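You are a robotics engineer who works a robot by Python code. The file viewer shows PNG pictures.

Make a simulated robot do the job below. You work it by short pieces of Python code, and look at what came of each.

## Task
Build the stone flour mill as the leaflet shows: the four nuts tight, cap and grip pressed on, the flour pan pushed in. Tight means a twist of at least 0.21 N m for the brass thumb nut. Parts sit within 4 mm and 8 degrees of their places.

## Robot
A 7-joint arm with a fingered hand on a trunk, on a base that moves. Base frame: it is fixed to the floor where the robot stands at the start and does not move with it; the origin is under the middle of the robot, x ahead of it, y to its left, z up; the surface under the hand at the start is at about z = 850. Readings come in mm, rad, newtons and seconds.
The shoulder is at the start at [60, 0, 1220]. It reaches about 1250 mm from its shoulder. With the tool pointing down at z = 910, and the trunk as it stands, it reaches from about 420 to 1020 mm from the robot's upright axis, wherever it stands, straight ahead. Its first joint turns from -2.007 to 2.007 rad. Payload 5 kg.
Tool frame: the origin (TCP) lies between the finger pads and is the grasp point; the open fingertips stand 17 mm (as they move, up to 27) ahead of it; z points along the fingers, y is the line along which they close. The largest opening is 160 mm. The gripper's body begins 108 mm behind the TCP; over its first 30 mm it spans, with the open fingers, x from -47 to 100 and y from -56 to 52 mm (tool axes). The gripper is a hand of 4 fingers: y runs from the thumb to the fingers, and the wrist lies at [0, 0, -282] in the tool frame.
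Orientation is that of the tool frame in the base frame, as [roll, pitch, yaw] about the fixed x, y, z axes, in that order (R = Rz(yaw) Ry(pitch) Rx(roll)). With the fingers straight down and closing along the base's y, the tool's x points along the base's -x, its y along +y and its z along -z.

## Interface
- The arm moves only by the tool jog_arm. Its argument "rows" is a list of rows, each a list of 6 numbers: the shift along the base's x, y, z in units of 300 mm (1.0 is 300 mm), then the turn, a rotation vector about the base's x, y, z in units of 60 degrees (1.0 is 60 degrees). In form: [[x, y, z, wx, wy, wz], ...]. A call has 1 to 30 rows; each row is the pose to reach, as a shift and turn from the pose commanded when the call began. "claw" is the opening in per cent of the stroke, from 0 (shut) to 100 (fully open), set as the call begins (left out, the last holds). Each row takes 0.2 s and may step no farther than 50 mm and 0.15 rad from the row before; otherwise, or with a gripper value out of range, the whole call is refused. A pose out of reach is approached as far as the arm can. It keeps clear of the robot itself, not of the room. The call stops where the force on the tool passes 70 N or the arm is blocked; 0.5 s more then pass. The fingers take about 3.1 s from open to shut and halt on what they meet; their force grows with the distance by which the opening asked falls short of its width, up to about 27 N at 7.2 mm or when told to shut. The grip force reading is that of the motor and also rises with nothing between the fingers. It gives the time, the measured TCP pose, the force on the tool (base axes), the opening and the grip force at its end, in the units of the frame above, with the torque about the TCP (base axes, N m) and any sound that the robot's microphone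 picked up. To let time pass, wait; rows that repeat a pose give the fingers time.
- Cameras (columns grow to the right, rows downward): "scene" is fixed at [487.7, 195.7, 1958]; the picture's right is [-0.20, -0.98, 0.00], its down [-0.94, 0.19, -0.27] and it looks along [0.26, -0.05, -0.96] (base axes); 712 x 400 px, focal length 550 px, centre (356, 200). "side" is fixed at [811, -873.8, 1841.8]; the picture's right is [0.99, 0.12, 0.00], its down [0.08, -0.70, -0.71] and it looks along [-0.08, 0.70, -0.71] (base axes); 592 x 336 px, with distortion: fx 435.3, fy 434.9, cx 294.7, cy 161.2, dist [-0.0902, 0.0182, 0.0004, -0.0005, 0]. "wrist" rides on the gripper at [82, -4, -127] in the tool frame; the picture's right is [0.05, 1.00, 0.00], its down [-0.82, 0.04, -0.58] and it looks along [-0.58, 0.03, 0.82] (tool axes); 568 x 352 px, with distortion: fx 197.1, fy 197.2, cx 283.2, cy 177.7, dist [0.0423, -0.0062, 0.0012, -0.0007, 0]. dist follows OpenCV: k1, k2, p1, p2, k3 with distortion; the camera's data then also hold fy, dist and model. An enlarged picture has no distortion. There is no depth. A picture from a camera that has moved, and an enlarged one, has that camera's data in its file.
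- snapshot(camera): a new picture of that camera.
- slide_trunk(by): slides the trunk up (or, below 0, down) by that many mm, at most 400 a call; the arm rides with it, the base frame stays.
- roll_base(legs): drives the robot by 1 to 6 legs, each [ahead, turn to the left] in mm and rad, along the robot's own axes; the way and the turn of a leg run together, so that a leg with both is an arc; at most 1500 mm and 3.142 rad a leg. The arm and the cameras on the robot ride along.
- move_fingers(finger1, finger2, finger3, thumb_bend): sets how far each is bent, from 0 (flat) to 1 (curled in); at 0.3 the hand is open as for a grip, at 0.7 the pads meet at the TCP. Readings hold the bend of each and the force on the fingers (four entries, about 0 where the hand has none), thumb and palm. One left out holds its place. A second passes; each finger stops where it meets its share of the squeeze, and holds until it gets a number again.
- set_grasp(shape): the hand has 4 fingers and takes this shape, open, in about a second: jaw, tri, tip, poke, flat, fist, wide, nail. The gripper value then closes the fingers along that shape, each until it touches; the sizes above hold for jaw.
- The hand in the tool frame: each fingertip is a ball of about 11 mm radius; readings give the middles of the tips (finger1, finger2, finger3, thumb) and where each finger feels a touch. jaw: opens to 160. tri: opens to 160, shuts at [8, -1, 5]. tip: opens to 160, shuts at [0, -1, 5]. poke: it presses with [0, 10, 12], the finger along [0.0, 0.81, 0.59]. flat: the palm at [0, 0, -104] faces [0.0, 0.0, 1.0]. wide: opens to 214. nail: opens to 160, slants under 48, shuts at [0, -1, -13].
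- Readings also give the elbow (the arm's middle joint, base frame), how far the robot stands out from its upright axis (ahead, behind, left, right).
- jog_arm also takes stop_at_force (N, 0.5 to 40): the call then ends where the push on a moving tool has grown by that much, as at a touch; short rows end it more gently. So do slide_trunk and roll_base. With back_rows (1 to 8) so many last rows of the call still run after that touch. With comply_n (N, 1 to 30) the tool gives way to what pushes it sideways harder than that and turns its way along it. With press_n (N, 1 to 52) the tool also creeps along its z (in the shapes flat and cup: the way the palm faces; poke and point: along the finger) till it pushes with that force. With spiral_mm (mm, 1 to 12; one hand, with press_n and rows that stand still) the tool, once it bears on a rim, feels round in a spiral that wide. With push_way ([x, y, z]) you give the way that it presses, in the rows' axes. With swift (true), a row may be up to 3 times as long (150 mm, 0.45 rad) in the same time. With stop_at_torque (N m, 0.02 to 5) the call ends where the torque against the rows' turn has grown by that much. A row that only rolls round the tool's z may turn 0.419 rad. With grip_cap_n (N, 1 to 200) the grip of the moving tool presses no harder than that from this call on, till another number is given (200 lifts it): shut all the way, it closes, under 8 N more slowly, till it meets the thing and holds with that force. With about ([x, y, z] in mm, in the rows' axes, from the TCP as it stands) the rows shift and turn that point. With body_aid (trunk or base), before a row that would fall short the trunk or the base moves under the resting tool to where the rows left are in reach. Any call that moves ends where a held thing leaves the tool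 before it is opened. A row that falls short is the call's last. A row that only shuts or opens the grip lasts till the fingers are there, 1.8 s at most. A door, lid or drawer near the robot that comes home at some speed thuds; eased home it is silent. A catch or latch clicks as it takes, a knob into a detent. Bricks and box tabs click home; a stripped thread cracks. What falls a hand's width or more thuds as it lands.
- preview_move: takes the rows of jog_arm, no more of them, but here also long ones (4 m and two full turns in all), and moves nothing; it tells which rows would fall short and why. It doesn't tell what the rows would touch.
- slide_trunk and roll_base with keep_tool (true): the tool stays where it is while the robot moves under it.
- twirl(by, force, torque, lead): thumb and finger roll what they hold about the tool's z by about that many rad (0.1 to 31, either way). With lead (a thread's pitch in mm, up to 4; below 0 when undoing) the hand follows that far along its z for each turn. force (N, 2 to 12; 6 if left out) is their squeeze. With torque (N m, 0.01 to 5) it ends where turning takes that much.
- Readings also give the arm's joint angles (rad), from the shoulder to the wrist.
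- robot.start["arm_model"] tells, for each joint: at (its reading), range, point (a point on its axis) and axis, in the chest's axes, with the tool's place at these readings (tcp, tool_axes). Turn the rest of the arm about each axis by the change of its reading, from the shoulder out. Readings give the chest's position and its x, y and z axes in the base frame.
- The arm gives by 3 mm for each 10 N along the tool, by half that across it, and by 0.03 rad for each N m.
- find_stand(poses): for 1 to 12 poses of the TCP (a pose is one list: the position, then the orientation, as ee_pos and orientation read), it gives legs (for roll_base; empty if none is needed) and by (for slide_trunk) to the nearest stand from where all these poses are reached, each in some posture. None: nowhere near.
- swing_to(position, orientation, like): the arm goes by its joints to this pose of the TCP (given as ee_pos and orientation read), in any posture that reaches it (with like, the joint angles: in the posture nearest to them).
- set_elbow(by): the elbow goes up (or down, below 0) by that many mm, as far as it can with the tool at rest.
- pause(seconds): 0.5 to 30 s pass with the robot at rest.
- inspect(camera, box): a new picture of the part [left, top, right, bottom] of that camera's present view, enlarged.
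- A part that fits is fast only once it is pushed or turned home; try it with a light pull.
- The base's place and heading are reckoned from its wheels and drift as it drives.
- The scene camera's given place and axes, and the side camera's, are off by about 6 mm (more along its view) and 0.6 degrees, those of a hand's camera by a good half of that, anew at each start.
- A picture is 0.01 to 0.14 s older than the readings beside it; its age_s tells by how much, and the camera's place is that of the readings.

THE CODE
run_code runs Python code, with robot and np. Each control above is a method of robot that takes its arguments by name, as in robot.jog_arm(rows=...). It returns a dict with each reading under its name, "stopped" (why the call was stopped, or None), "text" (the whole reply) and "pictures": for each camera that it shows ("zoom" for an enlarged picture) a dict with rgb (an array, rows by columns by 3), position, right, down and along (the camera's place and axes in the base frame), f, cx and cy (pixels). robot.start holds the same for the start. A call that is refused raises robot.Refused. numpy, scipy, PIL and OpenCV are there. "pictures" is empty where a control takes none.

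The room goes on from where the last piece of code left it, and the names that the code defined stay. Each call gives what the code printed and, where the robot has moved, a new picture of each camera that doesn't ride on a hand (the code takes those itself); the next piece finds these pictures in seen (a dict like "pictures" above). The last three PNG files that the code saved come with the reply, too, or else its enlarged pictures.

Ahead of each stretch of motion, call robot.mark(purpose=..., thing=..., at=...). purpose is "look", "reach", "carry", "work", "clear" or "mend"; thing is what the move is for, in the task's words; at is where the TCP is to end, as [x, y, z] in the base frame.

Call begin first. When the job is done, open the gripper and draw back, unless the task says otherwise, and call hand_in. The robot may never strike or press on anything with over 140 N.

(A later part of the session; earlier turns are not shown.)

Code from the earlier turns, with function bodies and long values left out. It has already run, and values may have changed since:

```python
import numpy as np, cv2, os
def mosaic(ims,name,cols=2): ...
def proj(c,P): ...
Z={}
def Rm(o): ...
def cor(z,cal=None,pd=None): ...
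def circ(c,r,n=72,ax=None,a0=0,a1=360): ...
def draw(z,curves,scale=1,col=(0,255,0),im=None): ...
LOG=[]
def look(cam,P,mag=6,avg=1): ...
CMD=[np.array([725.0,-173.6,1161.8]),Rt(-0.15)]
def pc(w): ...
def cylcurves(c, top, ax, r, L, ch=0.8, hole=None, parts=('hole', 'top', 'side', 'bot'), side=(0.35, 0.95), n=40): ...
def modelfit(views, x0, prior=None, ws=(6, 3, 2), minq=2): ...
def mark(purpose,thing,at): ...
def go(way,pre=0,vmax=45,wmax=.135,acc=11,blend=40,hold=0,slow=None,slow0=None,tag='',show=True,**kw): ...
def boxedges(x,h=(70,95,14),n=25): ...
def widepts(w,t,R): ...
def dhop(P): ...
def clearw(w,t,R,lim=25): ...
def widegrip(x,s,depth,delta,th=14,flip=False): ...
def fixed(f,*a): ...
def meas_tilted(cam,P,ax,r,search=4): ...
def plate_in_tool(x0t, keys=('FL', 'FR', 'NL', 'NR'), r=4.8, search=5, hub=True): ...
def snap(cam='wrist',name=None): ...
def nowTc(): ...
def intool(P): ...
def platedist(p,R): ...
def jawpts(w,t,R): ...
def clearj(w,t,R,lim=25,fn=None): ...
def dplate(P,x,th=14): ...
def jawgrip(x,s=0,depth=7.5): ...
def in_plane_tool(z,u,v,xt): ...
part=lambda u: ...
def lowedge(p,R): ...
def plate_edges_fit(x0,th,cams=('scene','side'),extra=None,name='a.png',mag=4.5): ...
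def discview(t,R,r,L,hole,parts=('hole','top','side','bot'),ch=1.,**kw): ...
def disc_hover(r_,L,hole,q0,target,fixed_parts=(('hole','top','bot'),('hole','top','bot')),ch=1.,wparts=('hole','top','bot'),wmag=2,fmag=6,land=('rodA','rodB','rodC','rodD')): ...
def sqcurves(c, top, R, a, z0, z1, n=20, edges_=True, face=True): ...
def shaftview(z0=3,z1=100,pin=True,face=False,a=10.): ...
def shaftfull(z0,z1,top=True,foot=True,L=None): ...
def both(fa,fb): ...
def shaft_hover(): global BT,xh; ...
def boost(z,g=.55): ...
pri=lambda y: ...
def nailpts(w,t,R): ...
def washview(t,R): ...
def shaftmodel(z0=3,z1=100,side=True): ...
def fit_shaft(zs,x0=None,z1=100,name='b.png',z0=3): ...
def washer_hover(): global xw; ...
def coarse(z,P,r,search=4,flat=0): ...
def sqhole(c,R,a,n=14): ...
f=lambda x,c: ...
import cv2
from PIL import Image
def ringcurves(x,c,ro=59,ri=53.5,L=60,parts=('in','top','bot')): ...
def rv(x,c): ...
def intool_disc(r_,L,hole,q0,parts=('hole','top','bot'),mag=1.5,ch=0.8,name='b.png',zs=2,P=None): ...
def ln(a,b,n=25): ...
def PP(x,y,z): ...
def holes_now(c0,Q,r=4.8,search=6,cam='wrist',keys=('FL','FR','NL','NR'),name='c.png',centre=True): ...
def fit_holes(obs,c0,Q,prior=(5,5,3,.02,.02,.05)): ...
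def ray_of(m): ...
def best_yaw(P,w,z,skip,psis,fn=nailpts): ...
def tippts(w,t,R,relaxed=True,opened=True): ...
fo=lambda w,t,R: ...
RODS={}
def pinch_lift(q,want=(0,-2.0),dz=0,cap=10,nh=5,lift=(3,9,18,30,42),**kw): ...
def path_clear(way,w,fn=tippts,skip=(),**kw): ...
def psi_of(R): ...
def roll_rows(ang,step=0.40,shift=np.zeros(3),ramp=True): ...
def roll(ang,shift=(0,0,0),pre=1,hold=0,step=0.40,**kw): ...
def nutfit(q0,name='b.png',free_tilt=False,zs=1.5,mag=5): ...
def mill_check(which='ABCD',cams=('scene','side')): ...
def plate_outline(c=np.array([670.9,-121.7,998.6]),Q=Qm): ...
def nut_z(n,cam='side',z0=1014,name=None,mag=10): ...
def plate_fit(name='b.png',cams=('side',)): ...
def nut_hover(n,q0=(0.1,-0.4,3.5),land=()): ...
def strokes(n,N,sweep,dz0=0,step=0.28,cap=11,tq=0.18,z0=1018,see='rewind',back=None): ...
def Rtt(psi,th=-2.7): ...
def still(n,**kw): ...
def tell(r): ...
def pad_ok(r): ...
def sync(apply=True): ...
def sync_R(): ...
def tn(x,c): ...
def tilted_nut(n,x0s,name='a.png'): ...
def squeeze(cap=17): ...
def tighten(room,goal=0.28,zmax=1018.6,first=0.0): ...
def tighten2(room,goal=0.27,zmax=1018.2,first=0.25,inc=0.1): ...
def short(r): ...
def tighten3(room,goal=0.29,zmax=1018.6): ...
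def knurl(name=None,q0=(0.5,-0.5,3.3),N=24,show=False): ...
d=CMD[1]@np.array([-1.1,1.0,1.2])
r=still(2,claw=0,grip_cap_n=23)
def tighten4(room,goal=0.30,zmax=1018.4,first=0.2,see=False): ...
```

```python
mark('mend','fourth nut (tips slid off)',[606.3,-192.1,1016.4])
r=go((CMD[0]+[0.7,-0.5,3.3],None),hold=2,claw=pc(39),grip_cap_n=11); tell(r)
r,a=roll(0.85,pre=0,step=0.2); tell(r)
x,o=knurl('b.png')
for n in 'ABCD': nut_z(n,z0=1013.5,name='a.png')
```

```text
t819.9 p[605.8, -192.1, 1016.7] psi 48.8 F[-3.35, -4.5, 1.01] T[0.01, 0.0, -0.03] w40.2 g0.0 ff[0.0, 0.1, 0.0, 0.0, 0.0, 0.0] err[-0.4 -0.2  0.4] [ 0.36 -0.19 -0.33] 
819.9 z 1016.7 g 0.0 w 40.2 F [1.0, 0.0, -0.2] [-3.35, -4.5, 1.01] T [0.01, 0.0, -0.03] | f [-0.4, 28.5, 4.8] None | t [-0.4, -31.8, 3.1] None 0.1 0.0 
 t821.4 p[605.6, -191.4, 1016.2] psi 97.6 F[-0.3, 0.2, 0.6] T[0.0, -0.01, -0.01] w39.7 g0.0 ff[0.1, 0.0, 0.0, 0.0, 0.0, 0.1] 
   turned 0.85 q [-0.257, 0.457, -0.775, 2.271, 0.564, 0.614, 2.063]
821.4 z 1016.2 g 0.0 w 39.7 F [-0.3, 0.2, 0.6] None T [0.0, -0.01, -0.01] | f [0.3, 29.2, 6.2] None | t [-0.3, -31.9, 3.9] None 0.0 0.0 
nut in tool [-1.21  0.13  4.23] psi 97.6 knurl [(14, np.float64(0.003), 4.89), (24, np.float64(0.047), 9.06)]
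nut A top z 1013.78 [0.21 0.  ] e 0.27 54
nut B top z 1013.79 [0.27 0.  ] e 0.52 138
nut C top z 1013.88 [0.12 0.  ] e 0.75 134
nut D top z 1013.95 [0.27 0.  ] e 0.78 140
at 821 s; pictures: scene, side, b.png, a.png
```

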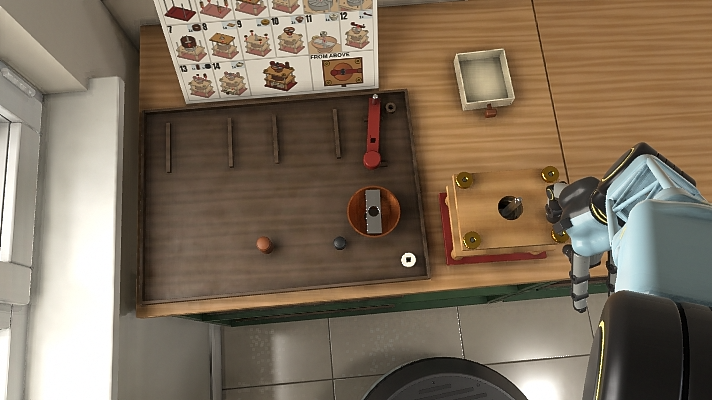

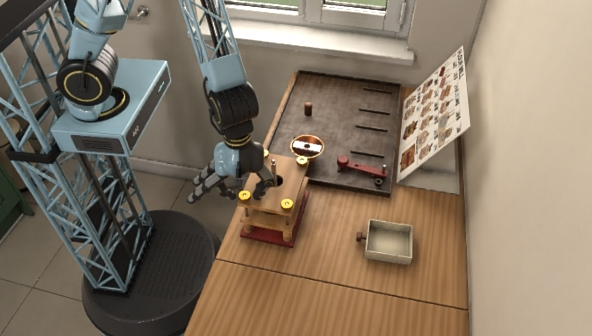

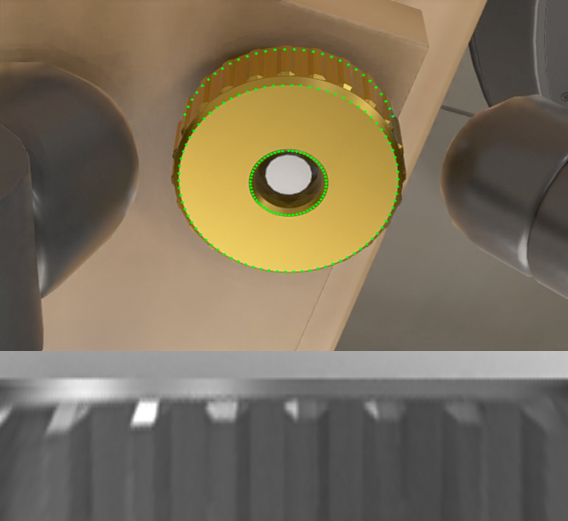

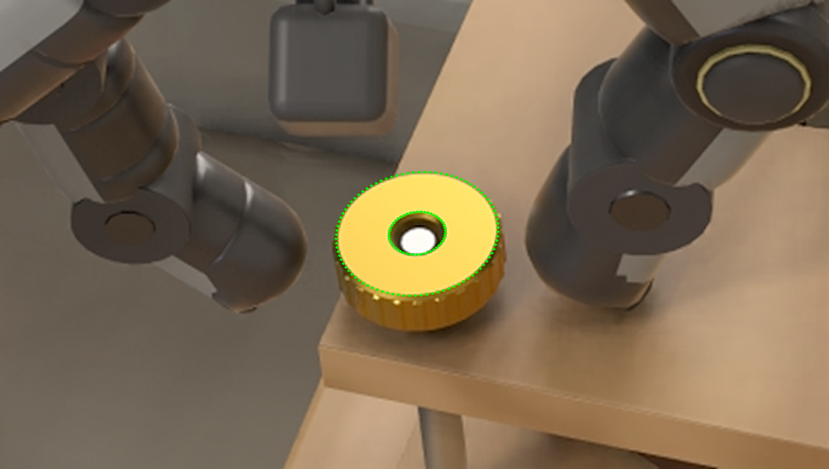

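```python
cand=[]
for k,z in Z.items():
    if z['cam']!='wrist' or 'T' not in z: continue
    t,R=z['T']
    for n in 'ABCD':
        if np.linalg.norm(t[:2]-RODS[n][:2])<4 and 1012<t[2]<1024 and z['f']>800: cand.append((k,z['pose'],n,round(psi_of(R)),round(z['f'])))
print(cand)
def rod_depth(z,n,ret=False):
    c=cor(z); zb=boost(z,0.8); t,R=z['T']
    def cur(x,c_=None):
        top=x[:3]
        return [circ(top,x[4],n=120),circ(top,x[5],n=60),circ(top-[0,0,x[3]],x[6],n=60)]
    best=None
    for dx in (-1.5,0,1.5):
        for dy in (-1.5,0,1.5):
            P=np.r_[RODS[n][:2]+[dx,dy],1013.5]
            f0=lambda x,c_=None:[circ(np.r_[x,1013.5],14.45,n=120),circ(np.r_[x,1013.5],5.0,n=60)]
            try: x,e,k=modelfit([(zb,f0)],P[:2],None,ws=(10,6,3,2))
            except Exception: continue
            if best is None or k/(0.25+e)>best[0]: best=(k/(0.25+e),x)
    x0=np.r_[best[1],1013.5,2.4,14.45,5.0,3.1]
    x,e,k=modelfit([(zb,cur)],x0,lambda y:np.r_[(y[2]-1013.5)/0.05],ws=(5,3,2))
    im=draw(zb,cur(x),scale=1.0)
    return (x,e,k,im)
ims=[]
for k,pose,n,psi,f in cand:
    try:
        x,e,kk,im=rod_depth(Z[k],n); print(pose,n,psi,f,'depth %.2f'%x[3],'r',np.round(x[4:],2),'e %.2f'%e,kk); ims.append(im)
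    except Exception as ex: print(pose,n,ex)
mosaic(ims[-12:],'a.png',cols=3)
```

```text
[('wrist576', 't297.6', 'D', 172, 985), ('wrist577', 't358.2', 'D', 26, 984), ('wrist578', 't358.2', 'D', 26, 1188), ('wrist579', 't358.2', 'D', 26, 1198), ('wrist580', 't358.2', 'D', 26, 1190), ('wrist581', 't358.2', 'D', 26, 1188), ('wrist582', 't358.2', 'D', 26, 984), ('wrist584', 't361.1', 'D', -145, 984), ('wrist585', 't361.1', 'D', -145, 1200), ('wrist586', 't361.1', 'D', -145, 1204), ('wrist587', 't361.1', 'D', -145, 985), ('wrist594', 't365.8', 'D', 48, 985), ('wrist596', 't375.6', 'D', -153, 985), ('wrist603', 't377.3', 'D', -154, 985), ('wrist604', 't378.8', 'D', -168, 985), ('wrist605', 't386.3', 'D', 52, 985), ('wrist608', 't390.7', 'D', -156, 985), ('wrist609', 't396.4', 'D', 55, 985), ('wrist612', 't405.8', 'D', 55, 985), ('wrist616', 't414.2', 'D', 72, 985), ('wrist620', 't418.3', 'D', -142, 985), ('wrist630', 't439.0', 'B', -148, 985), ('wrist637', 't479.6', 'B', -147, 984), ('wrist640', 't499.2', 'B', -124, 984), ('wrist648', 't514.1', 'B', -45, 1190), ('wrist649', 't514.1', 'B', -45, 1190), ('wrist650', 't514.1', 'B', -45, 985), ('wrist651', 't515.9', 'B', -45, 984), ('wrist652', 't519.7', 'B', -62, 985), ('wrist653', 't525.6', 'B', -140, 985), ('wrist655', 't529.5', 'B', -156, 1190), ('wrist656', 't529.5', 'B', -156, 1188), ('wrist657', 't529.5', 'B', -156, 1187), ('wrist658', 't529.5', 'B', -156, 984), ('wrist663', 't531.9', 'B', -156, 985), ('wrist666', 't538.6', 'B', -156, 985), ('wrist667', 't541.3', 'B', -156, 984), ('wrist668', 't542.9', 'B', -155, 985), ('wrist669', 't545.1', 'B', -155, 984), ('wrist670', 't547.6', 'B', -143, 985), ('wrist671', 't549.5', 'B', -143, 985), ('wrist672', 't554.2', 'B', -162, 985), ('wrist689', 't595.9', 'A', -56, 985), ('wrist695',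 't635.1', 'A', -56, 985), ('wrist697', 't638.8', 'A', 94, 985), ('wrist701', 't650.5', 'A', -50, 985), ('wrist706', 't655.8', 'A', -23, 985), ('wrist728', 't679.2', 'C', -126, 985), ('wrist735', 't685.1', 'C', -43, 985), ('wrist738', 't690.4', 'C', 124, 985), ('wrist745', 't742.0', 'C', 124, 985), ('wrist746', 't744.8', 'C', -43, 985), ('wrist748', 't771.8', 'C', -162, 984), ('wrist749', 't785.3', 'C', 177, 985), ('wrist752', 't799.3', 'D', -144, 984), ('wrist759', 't809.9', 'D', 49, 1180), ('wrist760', 't812.0', 'D', 97, 1180), ('wrist763', 't821.4', 'D', 98, 1180)]
t297.6 D 172 985 depth 3.38 r [14.87  5.33  3.48] e 0.41 196
t358.2 D 26 984 depth 3.01 r [14.48  5.26  3.65] e 0.27 201
t358.2 D 26 1188 depth 2.40 r [14.45  5.    3.1 ] e 0.00 1
t358.2 D 26 1198 depth 2.40 r [14.45  5.    3.1 ] e 0.00 1
t358.2 D 26 1190 depth 2.40 r [14.45  5.    3.1 ] e 0.00 1
t358.2 D 26 1188 depth 2.40 r [14.45  5.    3.1 ] e 0.00 1
t358.2 D 26 984 depth 4.19 r [14.48  5.26  2.88] e 0.24 214
t361.1 D -145 984 depth 2.69 r [14.47  5.24  3.48] e 0.23 217
t361.1 D -145 1200 depth 2.40 r [14.45  5.    3.1 ] e 0.00 1
t361.1 D -145 1204 depth 2.40 r [14.45  5.    3.1 ] e 0.00 1
t361.1 D -145 985 depth 2.69 r [14.46  5.24  3.48] e 0.22 218
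t365.8 D 48 985 depth 3.81 r [14.4   5.23  2.98] e 0.26 201
t375.6 D -153 985 depth 3.81 r [14.59  5.28  3.03] e 0.24 237
t377.3 D -154 985 depth 3.75 r [14.43  5.23  3.01] e 0.25 212
t378.8 D -168 985 depth 3.97 r [14.54  5.2   3.  ] e 0.36 213
t386.3 D 52 985 depth 3.28 r [14.28  5.2   3.  ] e 0.16 201
t390.7 D -156 985 depth 3.35 r [14.5   5.26  3.07] e 0.20 231
t396.4 D 55 985 depth 2.76 r [14.21  5.16  3.02] e 0.23 208
t405.8 D 55 985 depth 2.24 r [14.17  5.14  3.01] e 0.21 207
t414.2 D 72 985 depth 1.98 r [14.26  5.17  3.05] e 0.22 212
t418.3 D -142 985 depth 2.48 r [14.33  5.19  3.07] e 0.24 213
t439.0 B -148 985 depth 2.90 r [14.77  5.36  3.82] e 0.21 188
t479.6 B -147 984 depth 3.49 r [14.43  5.23  3.04] e 0.22 210
t499.2 B -124 984 depth 2.21 r [14.22  5.15  3.04] e 0.24 212
t514.1 B -45 1190 depth 2.40 r [14.45  5.    3.1 ] e 0.00 1
t514.1 B -45 1190 depth 2.40 r [14.45  5.    3.1 ] e 0.00 1
t514.1 B -45 985 depth 2.42 r [14.34  5.06  3.01] e 0.27 216
t515.9 B -45 984 depth 2.19 r [14.3   5.07  3.01] e 0.26 220
t519.7 B -62 985 depth 2.22 r [14.38  5.07  3.02] e 0.25 181
t525.6 B -140 985 depth 1.88 r [14.09  5.1   3.01] e 0.21 198
t529.5 B -156 1190 depth 2.40 r [14.45  5.    3.1 ] e 0.00 1
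t529.5 B -156 1188 depth 2.40 r [14.45  5.    3.1 ] e 0.00 1
t529.5 B -156 1187 depth 2.40 r [14.45  5.    3.1 ] e 0.00 1
t529.5 B -156 984 depth 1.99 r [14.14  5.12  3.01] e 0.23 241
t531.9 B -156 985 depth 1.94 r [14.27  5.19  3.04] e 0.24 198
t538.6 B -156 985 depth 1.88 r [14.13  5.12  3.  ] e 0.22 161
t541.3 B -156 984 depth 1.99 r [14.16  5.14  3.01] e 0.21 234
t542.9 B -155 985 depth 1.99 r [14.16  5.13  3.02] e 0.24 239
t545.1 B -155 984 depth 1.92 r [14.17  5.13  3.02] e 0.22 202
t547.6 B -143 985 depth 2.04 r [14.21  5.14  3.04] e 0.22 241
t549.5 B -143 985 depth 1.97 r [14.2   5.14  3.04] e 0.02 204
t554.2 B -162 985 depth 2.15 r [14.36  5.09  3.02] e 0.24 145
t595.9 A -56 985 depth 2.47 r [14.66  5.21  3.86] e 0.36 182
t635.1 A -56 985 depth 2.73 r [14.38  5.12  3.01] e 0.26 194
t638.8 A 94 985 depth 2.56 r [14.3   5.16  3.06] e 0.20 238
t650.5 A -50 985 depth 2.27 r [14.26  5.07  2.99] e 0.26 198
t655.8 A -23 985 depth 2.20 r [14.3   5.14  3.01] e 0.25 199
t679.2 C -126 985 depth 2.34 r [14.4   5.    3.69] e 0.59 85
t685.1 C -43 985 depth 3.26 r [14.83  5.38  3.58] e 0.31 193
t690.4 C 124 985 depth 3.27 r [14.86  5.35  3.63] e 0.32 199
t742.0 C 124 985 depth 3.07 r [14.48  5.16  3.04] e 0.26 199
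t744.8 C -43 985 depth 2.90 r [14.38  5.18  3.01] e 0.28 214
t771.8 C -162 984 depth 2.19 r [14.12  5.13  3.01] e 0.23 239
t785.3 C 177 985 depth 2.41 r [14.45  5.12  3.04] e 0.23 225
t799.3 D -144 984 depth 2.66 r [14.38  5.21  3.09] e 0.23 241
t809.9 D 49 1180 depth 2.07 r [14.13  5.15  3.  ] e 0.22 185
t812.0 D 97 1180 depth 2.09 r [14.29  5.19  3.04] e 0.22 234
t821.4 D 98 1180 depth 2.13 r [14.21  5.16  3.02] e 0.03 234
at 821 s; pictures: a.png
```

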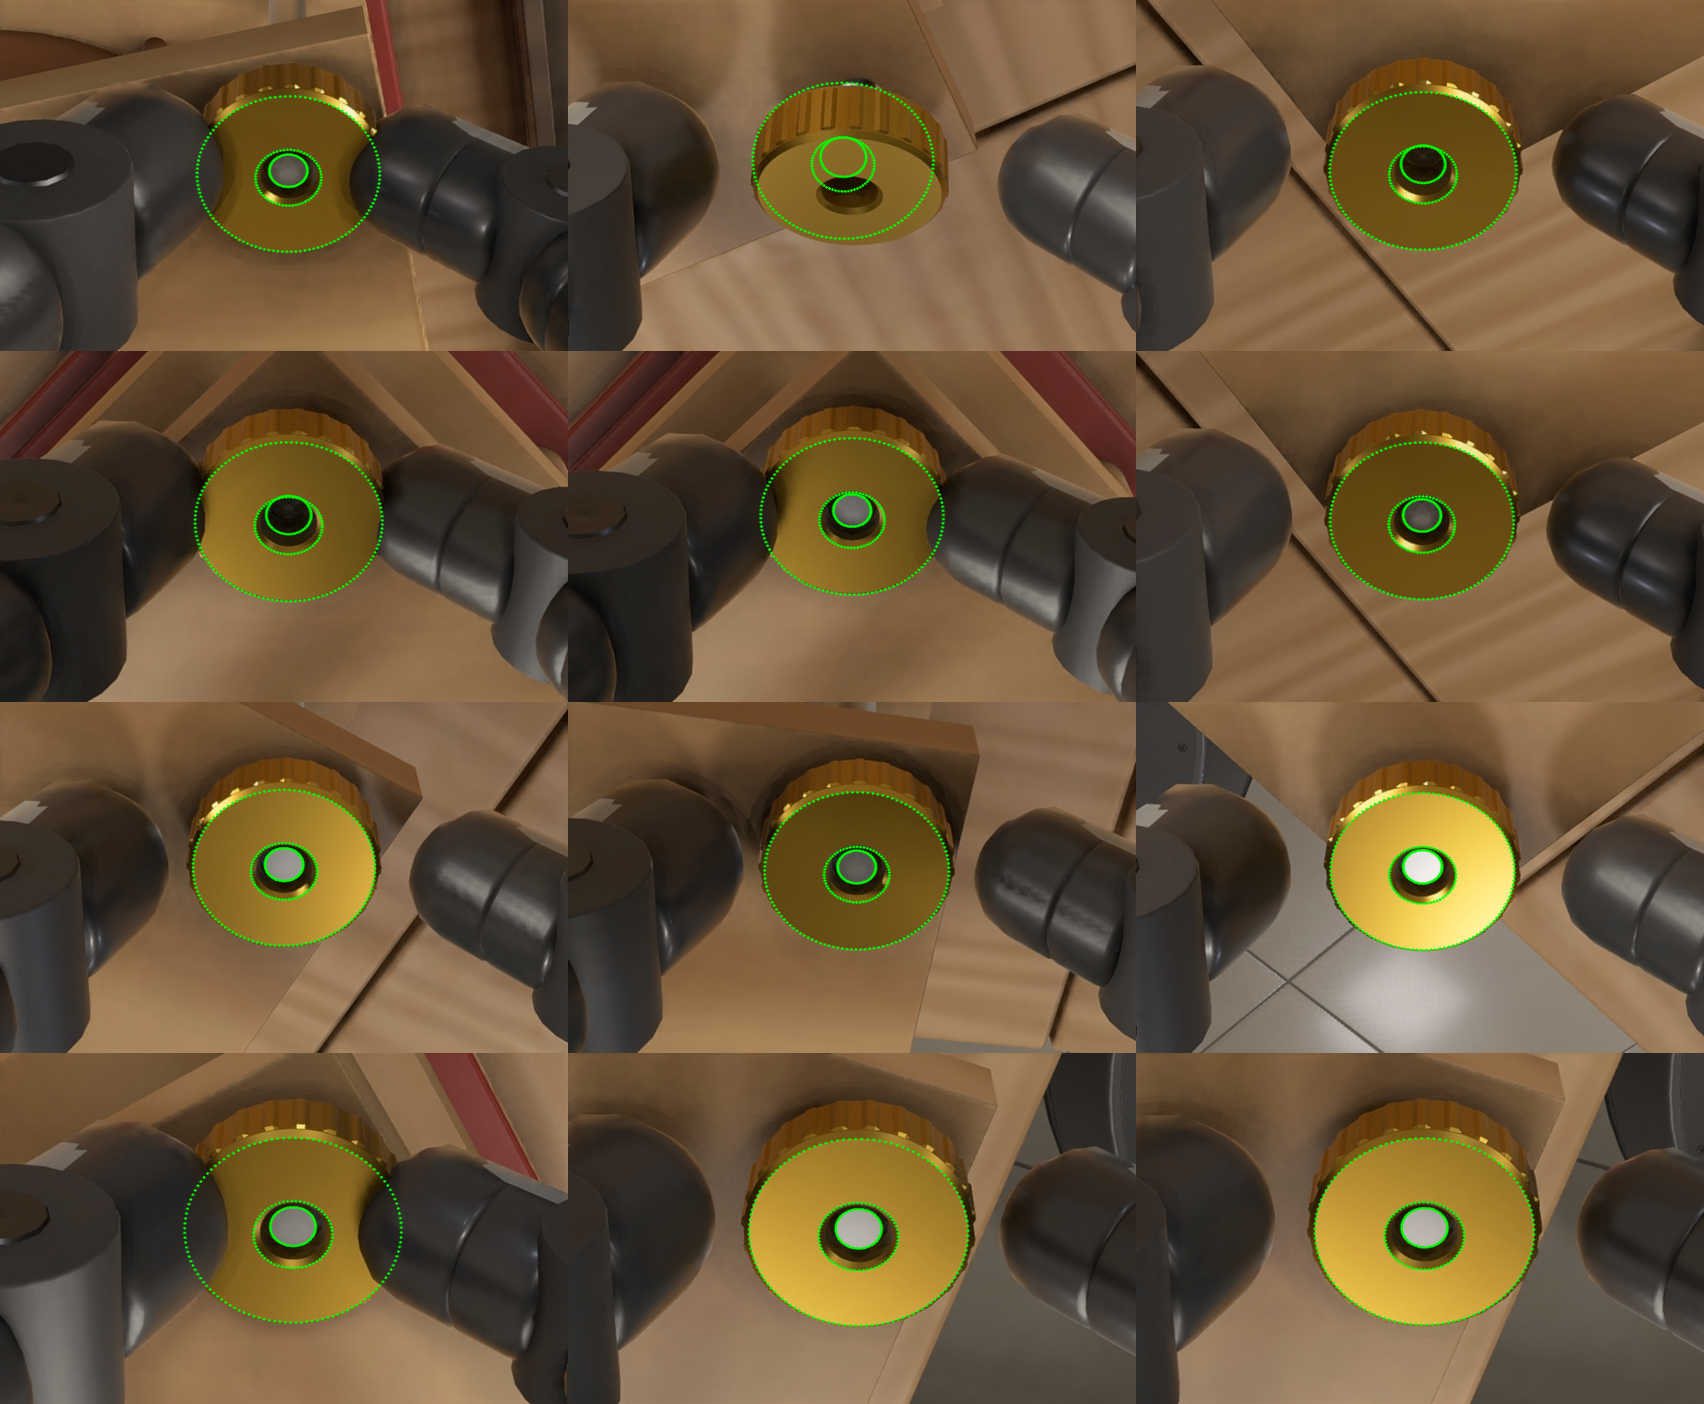

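```python
mark('work','fourth nut (check tight)',[606.7,-191.6,1016.5])
d=CMD[1]@np.array([-0.9,0.9,0.2])
r=go((CMD[0]+d,None),hold=5,claw=0,grip_cap_n=5); tell(r)
for cap,n in ((10,2),(16,4)):
    r=still(n,claw=0,grip_cap_n=cap); tell(r)
```

```text
t823.1 p[605.4, -192.0, 1015.9] psi 97.4 F[-0.23, -0.13, 0.55] T[0.0, 0.04, -0.02] w23.0 g5.5 ff[0.0, 2.9, 0.1, 0.1, 2.2, 0.0] err[ 0.3 -0.9 -0.2] [ 0.09  0.22 -0.45] touch: [-, [0.9, 12.4, 5.0], -, [-0.8, -16.9, 4.8]]
823.1 z 1015.9 g 5.5 w 23.0 F [-0.4, -1.2, -0.6] [-0.23, -0.13, 0.55] T [0.0, 0.04, -0.02] | f [0.4, 18.3, 4.4] [0.9, 12.4, 5.0] | t [0.0, -23.8, 3.9] [-0.8, -16.9, 4.8] 2.9 2.2 
824.0 z 1015.2 g 10.1 w 21.6 F [0.0, -0.2, 0.1] [-0.11, -0.15, 0.49] T [-0.03, -0.01, -0.08] | f [0.4, 18.3, 4.4] [1.2, 12.8, 5.2] | t [0.5, -22.6, 3.3] [-0.7, -17.4, 4.7] 8.2 8.3 
825.3 z 1015.2 g 16.1 w 20.8 F [0.0, -0.1, -0.1] [0.07, 0.16, 0.12] T [-0.02, -0.01, -0.09] | f [-0.1, 16.9, 4.9] [1.8, 13.1, 5.1] | t [0.5, -22.6, 3.3] [-0.9, -16.6, 5.2] 13.0 13.0
at 825 s; pictures: scene, side
```

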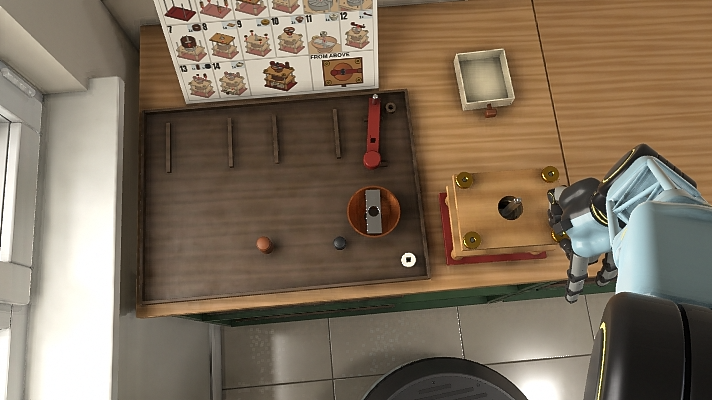

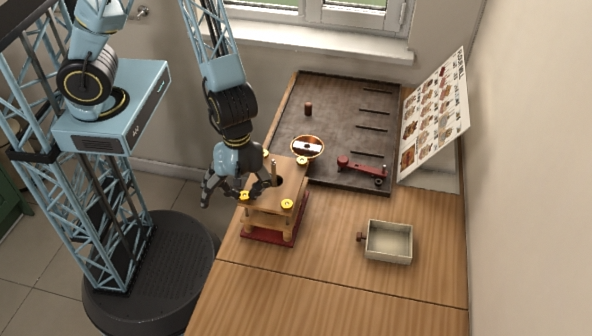

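```python
def tighten5(room,goal=0.27,zmax=1018.4,first=0.17):
    tot=0; Ts=[]
    while room-tot>0.04:
        T=Ts[-1] if Ts else 0
        s=min(room-tot, first if not Ts else (0.2 if T<0.12 else 0.11))
        r,a=roll(-s,pre=0,step=0.05,stop_at_torque=0.36); tot+=-a; Ts.append(r['ft_torque'][2])
        print('     z',r['ee_pos'][2],'Fz',r['wrist_force'][2],'Tz',Ts[-1],'tips',np.round(r['fingertips'][1],1),np.round(r['fingertips'][3],1))
        if r['stopped']: sync(); break
        if Ts[-1]>=goal or r['ee_pos'][2]>zmax or r['grip_force']<12 or np.hypot(*r['wrist_force'][:2])>6 or (len(Ts)>1 and Ts[-2]>0.2 and Ts[-1]<Ts[-2]-0.08): break
    print('turned',round(tot,2),Ts); return tot,Ts
tot,Ts=tighten5(0.85,goal=0.28)
print(CMD[0],psi_of(CMD[1]))
```

```text
t826.4 p[605.6, -191.0, 1015.5] psi 88.0 F[-0.6, -1.5, 0.4] T[-0.02, -0.03, 0.1] w20.5 g16.3 ff[0.0, 12.8, 0.0, 0.1, 12.3, 0.0] touch: [-, [-0.1, 13.3, 5.2], -, [0.3, -16.1, 4.5]]
   turned -0.17 q [-0.29, 0.468, -0.815, 2.276, 0.602, 0.623, 2.196]
     z 1015.5 Fz 0.4 Tz 0.1 tips [-0.1 16.9  4.9] [  0.1 -21.6   2.8]
 t827.7 p[605.6, -189.4, 1019.7] psi 76.4 F[0.3, -0.3, 5.5] T[0.0, -0.05, 0.12] w20.6 g15.2 ff[0.0, 12.7, 0.0, 0.0, 12.5, 0.1] touch: [-, [-0.6, 13.0, 6.9], -, [0.6, -17.2, 7.4]]
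   turned -0.20 q [-0.33, 0.485, -0.867, 2.274, 0.642, 0.644, 2.361]
     z 1019.7 Fz 5.5 Tz 0.12 tips [-0.1 16.9  4.9] [  0.1 -21.6   2.8]
turned 0.37 [0.1, 0.12]
[ 605.14 -191.13 1016.15] 76.62534019294829
at 828 s; pictures: scene, side
```

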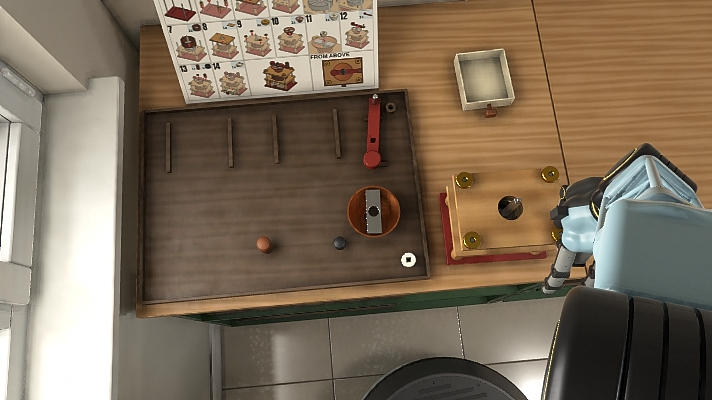

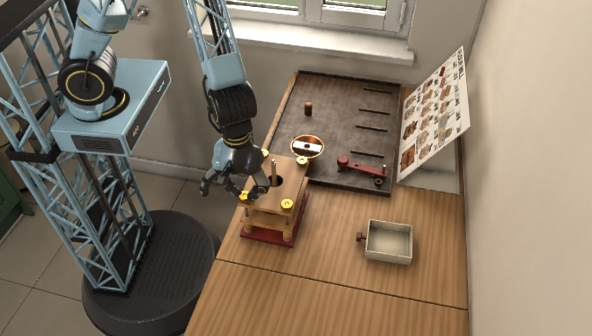

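```python
def short2(r):
    ft=r.get('fingertips'); tc=r.get('touch') or [None]*4
    s='%.1f %s xy(%.0f,%.0f) z%.1f psi%.0f g%.1f w%.1f d%.1f bend%s Fz%.1f Tz%.2f'%(r['clock'],r.get('shape'),r['ee_pos'][0],r['ee_pos'][1],r['ee_pos'][2],psi_of(Rm(r['orientation'])),r['grip_force'],r['grip_width'],ft[1][1]-ft[3][1],r['bend'][1::2],r['wrist_force'][2],r['ft_torque'][2])
    if tc[1]: s+=' f%s'%np.round(np.array(tc[1])-ft[1],1).tolist()
    if tc[3]: s+=' t%s'%np.round(np.array(tc[3])-ft[3],1).tolist()
    s+=' ff%s'%[r['finger forces'][1],r['finger forces'][4]]
    if r['stopped']: s+=' STOP'
    return s
for r in LOG:
    if 356<r['clock']<440 or 492<r['clock']<572 or 645<r['clock']<684: print(short2(r))
```

```text
1017.3 psi164 g0.1 w39.9 d63.9 bend[0.6, 0.6] Fz0.4 Tz0.03 ff[0.1, 0.2]
414.2 tip xy(607,-192) z1016.9 psi72 g15.2 w25.1 d47.5 bend[0.64, 0.64] Fz0.2 Tz0.03 f[0.6, -7.4, 0.2] t[-2.3, 10.1, 2.0] ff[13.8, 11.7]
418.3 tip xy(608,-192) z1017.2 psi-142 g13.4 w23.5 d47.5 bend[0.64, 0.64] Fz0.6 Tz-0.02 f[0.8, -7.3, 0.1] t[-0.9, 10.3, 1.5] ff[11.1, 14.4]
423.9 tip xy(878,25) z884.7 psi-101 g0.1 w42.0 d66.0 bend[0.6, 0.59] Fz-0.1 Tz-0.04 ff[0.0, 0.0]
425.0 tip xy(877,25) z877.3 psi-101 g0.2 w42.0 d65.7 bend[0.6, 0.59] Fz0.1 Tz0.00 ff[0.0, 0.0]
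428.3 tip xy(876,23) z920.4 psi-101 g9.9 w24.9 d47.1 bend[0.65, 0.63] Fz-0.7 Tz0.02 f[0.4, -8.1, 0.2] t[-0.1, 9.9, 1.0] ff[8.9, 8.9]
433.6 tip xy(735,-53) z1035.6 psi42 g9.9 w24.9 d47.1 bend[0.65, 0.63] Fz-0.4 Tz0.00 f[0.3, -8.2, -0.2] t[-0.3, 9.5, 0.4] ff[8.8, 8.9]
435.7 tip xy(736,-51) z1023.2 psi42 g9.7 w24.9 d47.1 bend[0.65, 0.63] Fz1.9 Tz0.02 f[0.7, -8.8, 0.1] t[-0.4, 10.4, 0.5] ff[9.4, 9.4] STOP
439.0 tip xy(737,-51) z1022.5 psi-148 g10.2 w24.1 d47.1 bend[0.64, 0.64] Fz1.4 Tz0.06 f[0.4, -8.1, -0.2] t[0.4, 9.5, 0.6] ff[9.8, 9.6]
492.5 tip xy(736,-50) z1018.9 psi48 g0.0 w40.9 d63.5 bend[0.6, 0.6] Fz-0.2 Tz0.03 ff[0.0, 0.1]
499.2 tip xy(736,-51) z1018.1 psi-124 g17.7 w24.8 d46.2 bend[0.64, 0.64] Fz-1.0 Tz0.09 f[-1.7, -7.0, 0.4] t[1.0, 9.6, 3.8] ff[17.6, 14.2]
502.5 tip xy(735,-52) z1017.4 psi13 g0.1 w41.7 d63.1 bend[0.6, 0.6] Fz0.0 Tz0.01 ff[0.0, 0.0]
506.2 tip xy(736,-48) z1024.4 psi-15 g21.7 w22.8 d32.1 bend[0.68, 0.66] Fz14.3 Tz0.10 f[-2.6, -4.9, 11.4] t[0.4, -0.8, 13.3] ff[17.6, 28.5]
507.7 tip xy(737,-51) z1023.5 psi-38 g22.1 w22.1 d31.5 bend[0.68, 0.66] Fz14.7 Tz0.13 f[-1.1, -4.3, 10.3] t[0.9, -0.7, 12.8] ff[17.6, 25.6]
509.2 tip xy(738,-50) z1024.9 psi-61 g22.0 w22.0 d31.5 bend[0.68, 0.66] Fz13.5 Tz0.25 f[-1.6, -4.2, 10.1] t[0.1, -0.7, 13.5] ff[17.4, 24.3]
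511.0 tip xy(739,-50) z1024.6 psi-83 g22.3 w20.1 d32.5 bend[0.69, 0.66] Fz0.6 Tz0.15 f[-2.1, -3.3, 11.6] t[1.4, 0.5, 13.1] ff[13.6, 16.3] STOP
514.1 tip xy(737,-53) z1020.7 psi-45 g0.0 w39.8 d65.8 bend[0.6, 0.6] Fz0.2 Tz-0.02 ff[0.0, 0.1]
515.9 tip xy(736,-51) z1017.3 psi-46 g0.0 w40.9 d65.8 bend[0.6, 0.59] Fz6.6 Tz0.01 t[-0.6, -3.7, 13.6] ff[0.1, 0.7]
517.4 tip xy(737,-49) z1017.9 psi-62 g0.0 w40.3 d64.3 bend[0.6, 0.6] Fz-0.1 Tz0.04 ff[0.0, 0.1]
519.7 tip xy(737,-49) z1017.6 psi-62 g15.9 w22.2 d40.2 bend[0.66, 0.64] Fz0.1 Tz0.01 f[-1.6, -3.4, 0.3] t[-1.5, 7.0, 1.9] ff[13.2, 11.4]
525.6 tip xy(736,-52) z1019.0 psi-139 g5.3 w22.0 d41.8 bend[0.66, 0.64] Fz5.6 Tz0.10 f[-0.1, -6.2, 2.2] t[1.4, 6.7, 2.7] ff[6.1, 4.4]
529.5 tip xy(736,-52) z1015.4 psi-155 g0.0 w39.2 d59.8 bend[0.61, 0.6] Fz0.3 Tz0.01 ff[0.1, 0.1]
531.9 tip xy(737,-51) z1017.4 psi-155 g5.1 w25.0 d39.8 bend[0.68, 0.64] Fz7.5 Tz-0.05 f[-0.3, -3.8, 3.3] t[0.3, 6.7, 2.0] ff[5.8, 3.6]
534.5 tip xy(737,-51) z1018.5 psi-155 g0.1 w37.4 d60.2 bend[0.61, 0.6] Fz-0.6 Tz0.01 ff[0.1, 0.0]
536.4 tip xy(737,-51) z1018.7 psi-155 g9.1 w25.1 d47.3 bend[0.65, 0.63] Fz0.2 Tz-0.03 f[1.6, -7.2, 2.7] t[-0.6, 10.1, 2.4] ff[7.5, 6.9]
537.2 tip xy(737,-51) z1018.8 psi-155 g13.0 w25.2 d45.8 bend[0.65, 0.63] Fz0.7 Tz-0.06 f[1.7, -8.2, 2.7] t[-1.2, 8.5, 1.9] ff[10.6, 10.1]
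537.7 tip xy(737,-51) z1019.0 psi-156 g17.1 w24.8 d44.4 bend[0.65, 0.63] Fz1.3 Tz-0.05 f[0.8, -6.9, 4.3] t[-1.2, 8.2, 1.5] ff[13.6, 13.1]
538.6 tip xy(737,-53) z1025.2 psi-156 g17.7 w20.6 d30.2 bend[0.68, 0.65] Fz14.1 Tz-0.09 f[0.5, -2.4, 9.8] t[-1.8, -0.5, 12.6] ff[11.3, 25.9]
541.3 tip xy(737,-53) z1025.6 psi-156 g0.2 w38.2 d60.8 bend[0.61, 0.6] Fz0.6 Tz-0.05 ff[0.0, 0.0]
542.9 tip xy(736,-49) z1015.2 psi-155 g0.1 w38.2 d60.8 bend[0.61, 0.6] Fz0.5 Tz0.01 ff[0.0, 0.0]
545.1 tip xy(736,-51) z1017.9 psi-155 g6.4 w21.8 d41.0 bend[0.66, 0.65] Fz1.3 Tz0.00 f[0.3, -5.3, 0.1] t[-0.4, 6.9, 2.0] ff[3.7, 1.8]
547.6 tip xy(737,-51) z1017.7 psi-143 g0.0 w37.0 d61.3 bend[0.61, 0.61] Fz-0.5 Tz-0.01 ff[0.0, 0.0]
549.5 tip xy(736,-51) z1017.8 psi-143 g8.7 w20.9 d41.0 bend[0.65, 0.65] Fz1.4 Tz-0.03 f[0.0, -4.8, 1.1] t[-1.5, 7.2, 1.6] ff[7.2, 7.4]
550.1 tip xy(738,-52) z1017.6 psi-143 g13.0 w20.1 d41.2 bend[0.66, 0.65] Fz-0.6 Tz-0.01 f[-0.3, -4.9, 1.2] t[-0.2, 6.5, 2.4] ff[10.9, 10.7]
550.6 tip xy(738,-52) z1017.8 psi-143 g16.3 w19.7 d40.5 bend[0.66, 0.65] Fz-0.2 Tz-0.04 f[-0.6, -4.0, 0.8] t[0.6, 8.0, 1.2] ff[13.9, 13.9]
551.1 tip xy(738,-52) z1018.1 psi-143 g19.9 w19.3 d40.5 bend[0.66, 0.65] Fz2.1 Tz-0.02 f[-0.3, -4.3, 2.8] t[0.3, 5.9, 1.3] ff[16.8, 16.6]
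554.2 tip xy(737,-53) z1024.4 psi-162 g19.9 w17.1 d29.7 bend[0.69, 0.66] Fz1.4 Tz0.07 f[-0.5, -2.2, 10.0] t[0.2, -0.8, 13.4] ff[13.3, 17.9] STOP
561.5 tip xy(654,228) z886.5 psi11 g0.0 w42.1 d65.2 bend[0.6, 0.6] Fz-0.6 Tz0.00 ff[0.0, 0.1]
562.5 tip xy(654,227) z876.7 psi11 g0.1 w42.1 d65.2 bend[0.6, 0.6] Fz0.4 Tz0.02 ff[0.0, 0.0]
565.4 tip xy(653,229) z919.4 psi11 g9.6 w24.9 d47.1 bend[0.64, 0.64] Fz-0.3 Tz-0.01 f[0.6, -8.9, 0.2] t[-0.5, 9.7, 0.2] ff[8.4, 8.6]
569.4 tip xy(627,-36) z1034.2 psi104 g10.0 w24.9 d47.1 bend[0.64, 0.64] Fz-0.4 Tz0.00 f[0.3, -9.1, 0.7] t[-0.2, 9.4, -0.1] ff[8.5, 8.5]
571.6 tip xy(628,-37) z1021.3 psi105 g9.5 w25.2 d47.1 bend[0.64, 0.64] Fz-0.1 Tz-0.02 f[0.3, -8.3, 0.2] t[-0.4, 9.9, -0.4] ff[9.1, 9.5] STOP
645.4 tip xy(628,-37) z1017.2 psi36 g17.4 w24.7 d46.4 bend[0.65, 0.64] Fz0.6 Tz0.00 f[-0.6, -8.7, -0.3] t[0.4, 9.3, 0.9] ff[15.8, 15.4]
647.1 tip xy(628,-37) z1017.1 psi8 g17.2 w24.7 d46.4 bend[0.65, 0.64] Fz-0.5 Tz0.04 f[0.0, -8.3, -0.8] t[0.3, 10.5, 1.4] ff[15.9, 15.8]
648.8 tip xy(628,-37) z1016.9 psi-21 g17.0 w24.6 d46.4 bend[0.64, 0.64] Fz1.0 Tz0.07 f[-1.2, -7.4, -0.2] t[1.7, 10.1, 0.4] ff[16.6, 16.3]
650.5 tip xy(628,-37) z1016.9 psi-50 g17.2 w24.6 d46.4 bend[0.64, 0.64] Fz0.5 Tz0.21 f[-1.7, -7.0, -0.1] t[0.9, 9.2, 1.2] ff[18.1, 16.1]
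651.3 tip xy(628,-37) z1017.1 psi-56 g16.3 w24.6 d46.3 bend[0.64, 0.64] Fz0.4 Tz0.26 f[-1.2, -6.9, -0.1] t[0.1, 8.7, 2.1] ff[18.2, 15.2]
652.3 tip xy(628,-37) z1016.7 psi-63 g17.0 w24.6 d45.9 bend[0.64, 0.64] Fz3.2 Tz0.23 f[-1.3, -6.3, -0.3] t[2.6, 9.3, 1.7] ff[18.3, 17.0]
653.1 tip xy(627,-37) z1016.9 psi-63 g2.4 w24.7 d47.6 bend[0.64, 0.64] Fz3.2 Tz0.12 f[-0.9, -7.8, -1.0] t[1.4, 10.7, 1.0] ff[5.9, 4.7]
654.5 tip xy(627,-38) z1017.0 psi-23 g1.8 w23.2 d46.0 bend[0.65, 0.64] Fz-0.4 Tz0.02 f[1.1, -7.3, 0.1] t[0.8, 9.8, 1.1] ff[1.1, 0.5]
655.8 tip xy(627,-37) z1017.0 psi-23 g10.3 w20.9 d42.3 bend[0.65, 0.65] Fz0.2 Tz0.02 f[-1.1, -5.0, 0.3] t[-0.5, 8.6, 0.9] ff[9.0, 7.5]
656.5 tip xy(627,-37) z1016.9 psi-23 g16.3 w21.2 d41.5 bend[0.66, 0.65] Fz1.3 Tz-0.02 f[-0.6, -5.0, 0.3] t[0.0, 8.0, 2.5] ff[14.8, 13.3]
657.4 tip xy(627,-37) z1017.0 psi-30 g17.1 w21.2 d41.5 bend[0.66, 0.65] Fz0.7 Tz0.17 f[-0.1, -5.2, 0.3] t[0.8, 7.6, 1.8] ff[15.9, 15.5]
658.1 tip xy(628,-37) z1017.1 psi-36 g17.0 w21.0 d41.5 bend[0.66, 0.65] Fz2.5 Tz0.25 f[-2.3, -4.9, 0.6] t[1.0, 6.7, 2.1] ff[17.2, 17.9]
659.0 tip xy(628,-37) z1017.0 psi-43 g16.9 w21.1 d41.5 bend[0.66, 0.65] Fz3.3 Tz0.31 f[-1.6, -5.2, 0.7] t[1.5, 6.1, 2.2] ff[17.9, 18.2]
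664.3 tip xy(639,117) z894.0 psi25 g0.0 w39.4 d62.0 bend[0.6, 0.6] Fz-0.2 Tz-0.01 ff[0.0, 0.1]
665.8 tip xy(641,118) z876.4 psi25 g0.0 w39.4 d62.0 bend[0.6, 0.6] Fz0.0 Tz-0.04 ff[0.0, 0.1]
668.8 tip xy(641,119) z917.9 psi25 g9.9 w26.0 d47.6 bend[0.65, 0.63] Fz-0.3 Tz-0.03 f[0.0, -8.1, 0.8] t[1.5, 9.0, 2.0] ff[7.9, 7.8]
672.7 tip xy(716,-208) z1036.7 psi-45 g10.1 w25.4 d47.6 bend[0.64, 0.63] Fz-1.0 Tz0.02 f[0.3, -6.6, -0.2] t[2.9, 10.4, 2.2] ff[8.2, 7.8]
674.3 tip xy(718,-206) z1027.9 psi-45 g4.9 w16.9 d34.2 bend[0.68, 0.66] Fz3.1 Tz0.02 f[-1.4, -7.1, 2.3] t[1.5, 4.8, 9.8] ff[2.8, 1.6] STOP
676.2 tip xy(715,-208) z1028.9 psi-45 g0.1 w49.4 d72.1 bend[0.58, 0.57] Fz0.2 Tz0.01 ff[0.0, 0.0]
679.2 tip xy(714,-210) z1022.0 psi-126 g0.0 w44.3 d66.8 bend[0.59, 0.59] Fz-0.8 Tz-0.01 ff[0.0, 0.0]
681.1 tip xy(714,-210) z1020.3 psi-126 g5.6 w23.5 d47.1 bend[0.64, 0.64] Fz-0.4 Tz-0.02 f[3.2, -7.8, 0.8] t[1.9, 10.4, -0.3] ff[5.3, 5.7]
683.0 tip xy(715,-209) z1020.2 psi-126 g6.7 w23.5 d46.4 bend[0.64, 0.64] Fz0.5 Tz-0.01 f[1.8, -7.6, 1.0] t[3.1, 10.1, 0.2] ff[6.1, 6.2] STOP
at 828 s; pictures: none, as the robot has not moved
```

```python
def strip_of(z,top,a0,span=50):
    from scipy.ndimage import map_coordinates
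    c=cor(z); an=a0+np.radians(np.linspace(-span,span,span*8+1)); g=z['rgb'].astype(float).sum(2); out=[]
    for dz in np.linspace(0,7,29):
        P=top+np.c_[15*np.cos(an),15*np.sin(an),-np.full_like(an,dz)]; uv=proj(c,P)
        out.append(map_coordinates(g,[uv[:,1],uv[:,0]],order=1))
    return np.array(out)
zn=look('wrist',np.r_[RODS['D'][:2],1013.4],6,avg=2)
zs=look('side',np.r_[RODS['D'][:2],1010],10,avg=3)
ims=[]
for z in (Z['wrist759'],Z['wrist760'],Z['wrist763'],zn):
    x,e,k,im=rod_depth(z,'D'); print(z['pose'],'psi %.1f'%psi_of(z['T'][1]),np.round(x,2))
    S=strip_of(z,x[:3],np.radians(-100),60); S=np.clip(S/np.percentile(S,99)*255,0,255).astype(np.uint8)
    ims.append(cv2.cvtColor(cv2.resize(S,(1200,120)),cv2.COLOR_GRAY2RGB))
Image.fromarray(np.vstack(ims)).save('a.png')
sd=[k for k,z in Z.items() if z['cam']=='side'][-12:]
print(sd)
sel=[Z[k] for k in sd if np.linalg.norm(proj(cor(Z[k]),np.r_[RODS['D'][:2],1012])-[296,168])<40]
mosaic([cv2.resize(z['rgb'][80:280,190:400],None,fx=2.5,fy=2.5,interpolation=cv2.INTER_CUBIC) for z in sel],'b.png',cols=3)
```

```text
t809.9 psi 49.1 [ 606.06 -193.78 1013.5     2.07   14.13    5.15    3.  ]
t812.0 psi 97.5 [ 606.41 -191.93 1013.5     2.09   14.29    5.19    3.04]
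t821.4 psi 97.6 [ 606.33 -192.91 1013.5     2.13   14.21    5.16    3.02]
t827.7 psi 76.4 [ 606.71 -192.75 1013.5     2.08   14.33    5.22    3.05]
['side753', 'side754', 'side755', 'side756', 'side757', 'side758', 'side761', 'side764', 'side765', 'side766', 'side767', 'side769']
at 828 s; pictures: a.png, b.png
```

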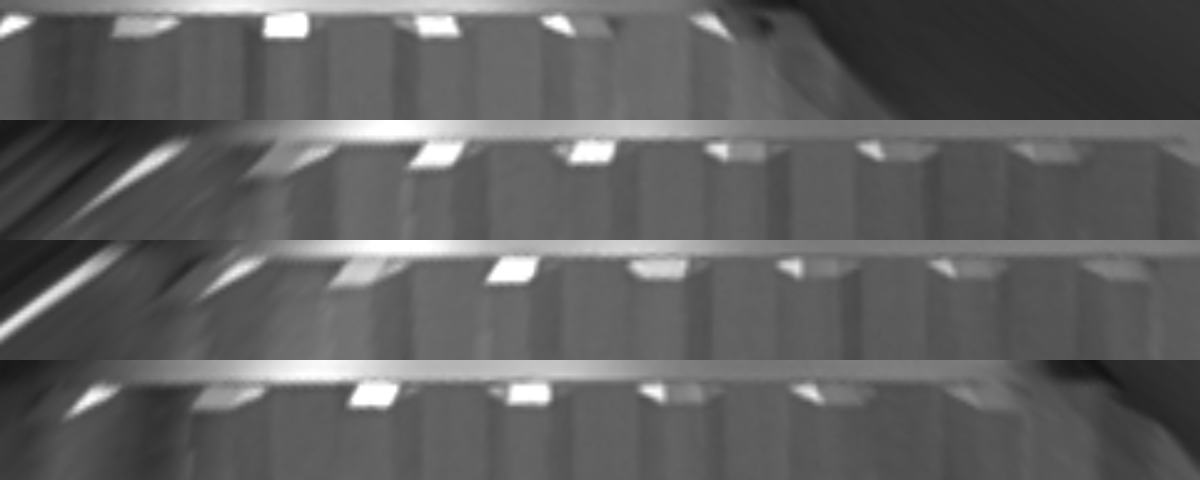

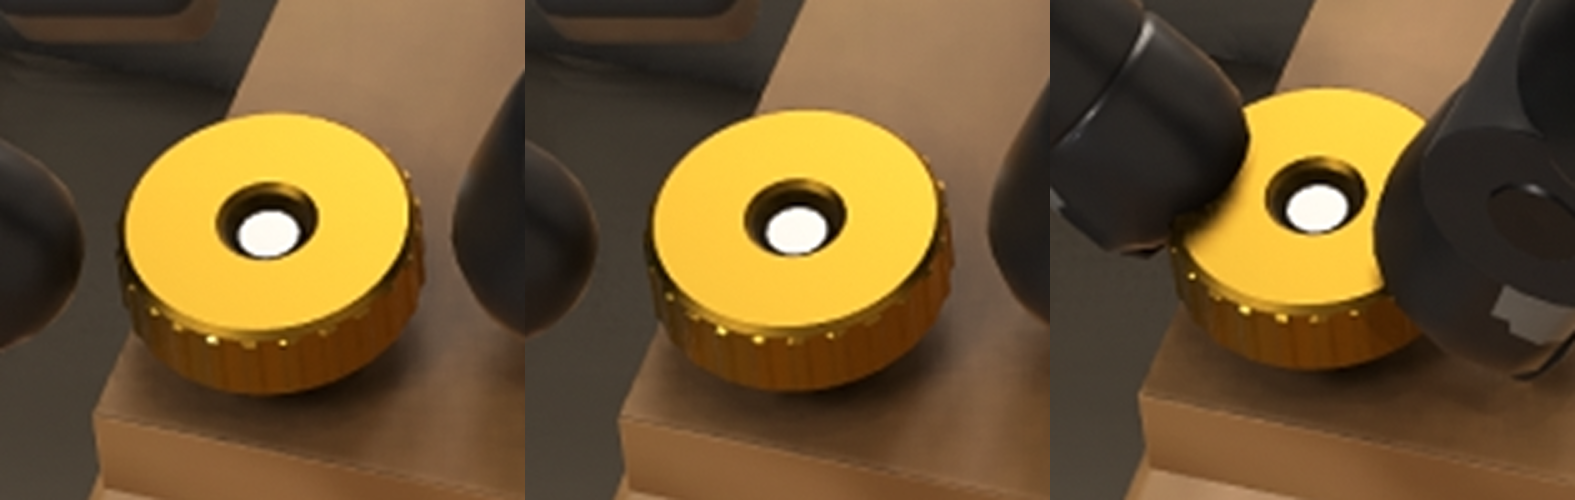

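```python
from scipy.ndimage import map_coordinates, gaussian_filter
def radial_edges(g,c,P,r,w=0.7,n=180,sign=-1):
    an=np.linspace(0,2*np.pi,n,endpoint=False); rs=np.linspace(r-w,r+w,57)
    pts=P+np.stack([np.outer(np.cos(an),rs),np.outer(np.sin(an),rs),np.zeros((n,len(rs)))],-1)
    uv=proj(c,pts.reshape(-1,3)); v=map_coordinates(g,[uv[:,1],uv[:,0]],order=3).reshape(n,-1)
    d=np.gradient(v,axis=1)*sign; d=np.clip(d-0.3*d.max(1,keepdims=True),0,None)
    re=(d*rs).sum(1)/(d.sum(1)+1e-9); return an,re,d.max(1)
def fine(z):
    x,e,k,_=rod_depth(z,'D' if 'n' not in z else z['n']); c=cor(z); g=gaussian_filter(z['rgb'].astype(float).sum(2),0.6)
    gb=gaussian_filter(z['rgb'][...,2].astype(float),0.6); gy=gaussian_filter(z['rgb'][...,0].astype(float)-z['rgb'][...,2],0.6)
    out={}
    for nm,im,P,r,s in (('rod',gb,x[:3]-[0,0,2.1],x[6],-1),('hole',g,x[:3],x[5],1),('rim',gy,x[:3],x[4],-1)):
        an,re,q=radial_edges(im,c,P,r,sign=s); A=np.c_[np.ones_like(an),np.cos(an),np.sin(an)]
        w=(q>np.percentile(q,25)).astype(float)
        for it in range(8):
            co=np.linalg.lstsq(A*w[:,None],re*w,rcond=None)[0]; rr=re-A@co; w=(q>np.percentile(q,25))/np.sqrt(1+(rr/0.04)**2)
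        out[nm]=co
    return out
for k in ('wrist759','wrist760','wrist763','wrist768'):
    if k not in Z: continue
    o=fine(Z[k]); R=Z[k]['T'][1]; ux=R[:2,0]
    print(Z[k]['pose'],{n:np.round(v,3).tolist() for n,v in o.items()},'depth via hole %.3f via rim %.3f'%tuple(2.1+((o['rod'][1:]-o[m][1:])@ux)/(82/131) for m in('hole','rim')),'across %.3f'%((o['rod'][1:]-o['hole'][1:])@R[:2,1]))
for k in ('side761','side767','side769'):
    o=fine(Z[k]); c=cor(Z[k]); v=c['position']-np.r_[RODS['D'][:2],1013]; ux=v[:2]/np.linalg.norm(v[:2]); tn=np.linalg.norm(v[:2])/v[2]
    print(k,{n:np.round(v_,3).tolist() for n,v_ in o.items()},'depth via hole %.3f via rim %.3f'%tuple(2.1+((o['rod'][1:]-o[m][1:])@ux)/tn for m in('hole','rim')))
```

```text
t809.9 {'rod': [2.988, 0.006, 0.017], 'hole': [4.92, -0.222, 0.176], 'rim': [14.201, 0.033, 0.016]} depth via hole 2.054 via rim 2.128 across -0.276
t812.0 {'rod': [3.037, -0.003, -0.004], 'hole': [5.191, -0.011, 0.004], 'rim': [14.314, 0.009, 0.015]} depth via hole 2.115 via rim 2.128 across -0.007
t821.4 {'rod': [3.015, -0.003, -0.021], 'hole': [5.162, -0.011, 0.009], 'rim': [14.234, 0.003, 0.023]} depth via hole 2.150 via rim 2.170 across -0.004
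t827.7 {'rod': [3.043, 0.011, 0.009], 'hole': [5.209, -0.001, -0.001], 'rim': [14.37, 0.038, 0.034]} depth via hole 2.080 via rim 2.148 across -0.010
Traceback (most recent call last):
  File "code233", line 25, in <module>
    o=fine(Z[k]); c=cor(Z[k]); v=c['position']-np.r_[RODS['D'][:2],1013]; ux=v[:2]/np.linalg.norm(v[:2]); tn=np.linalg.norm(v[:2])/v[2]
  File "code233", line 10, in fine
    x,e,k,_=rod_depth(z,'D' if 'n' not in z else z['n']); c=cor(z); g=gaussian_filter(z['rgb'].astype(float).sum(2),0.6)
            ~~~~~~~~~^^^^^^^^^^^^^^^^^^^^^^^^^^^^^^^^^^^
  File "code228", line 10, in rod_depth
    c=cor(z); zb=boost(z,0.8); t,R=z['T']
                                   ~^^^^^
KeyError: 'T'
at 828 s; pictures: none, as the robot has not moved
```

```python
def side_depth(z,n):
    z=dict(z); z['T']=(np.zeros(3),np.eye(3)); z['n']=n; z.pop('pose',None)
    o=fine(z); c=cor(z); v=c['position']-np.r_[RODS[n][:2],1013]; ux=v[:2]/np.linalg.norm(v[:2]); tn=np.linalg.norm(v[:2])/v[2]
    return [round(float(2.1+((o['rod'][1:]-o[m][1:])@ux)/tn),3) for m in('hole','rim')],round(float(o['rod'][0]),2)
keys=[k for k,z in Z.items() if z['cam']=='side' and int(k[4:])>625 and z['f']>3000]
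for k in keys:
    z=Z[k]; c=cor(z)
    for n in 'ABCD':
        if np.linalg.norm(proj(c,np.r_[RODS[n][:2],1013])-[296,168])<25:
            try: print(k,n,side_depth(z,n))
            except Exception as e: print(k,n,'err',e)
```

```text
Traceback (most recent call last):
  File "code234", line 6, in <module>
    keys=[k for k,z in Z.items() if z['cam']=='side' and int(k[4:])>625 and z['f']>3000]
                                                         ~~~^^^^^^^
ValueError: invalid literal for int() with base 10: 'ar'
at 828 s; pictures: none, as the robot has not moved
```

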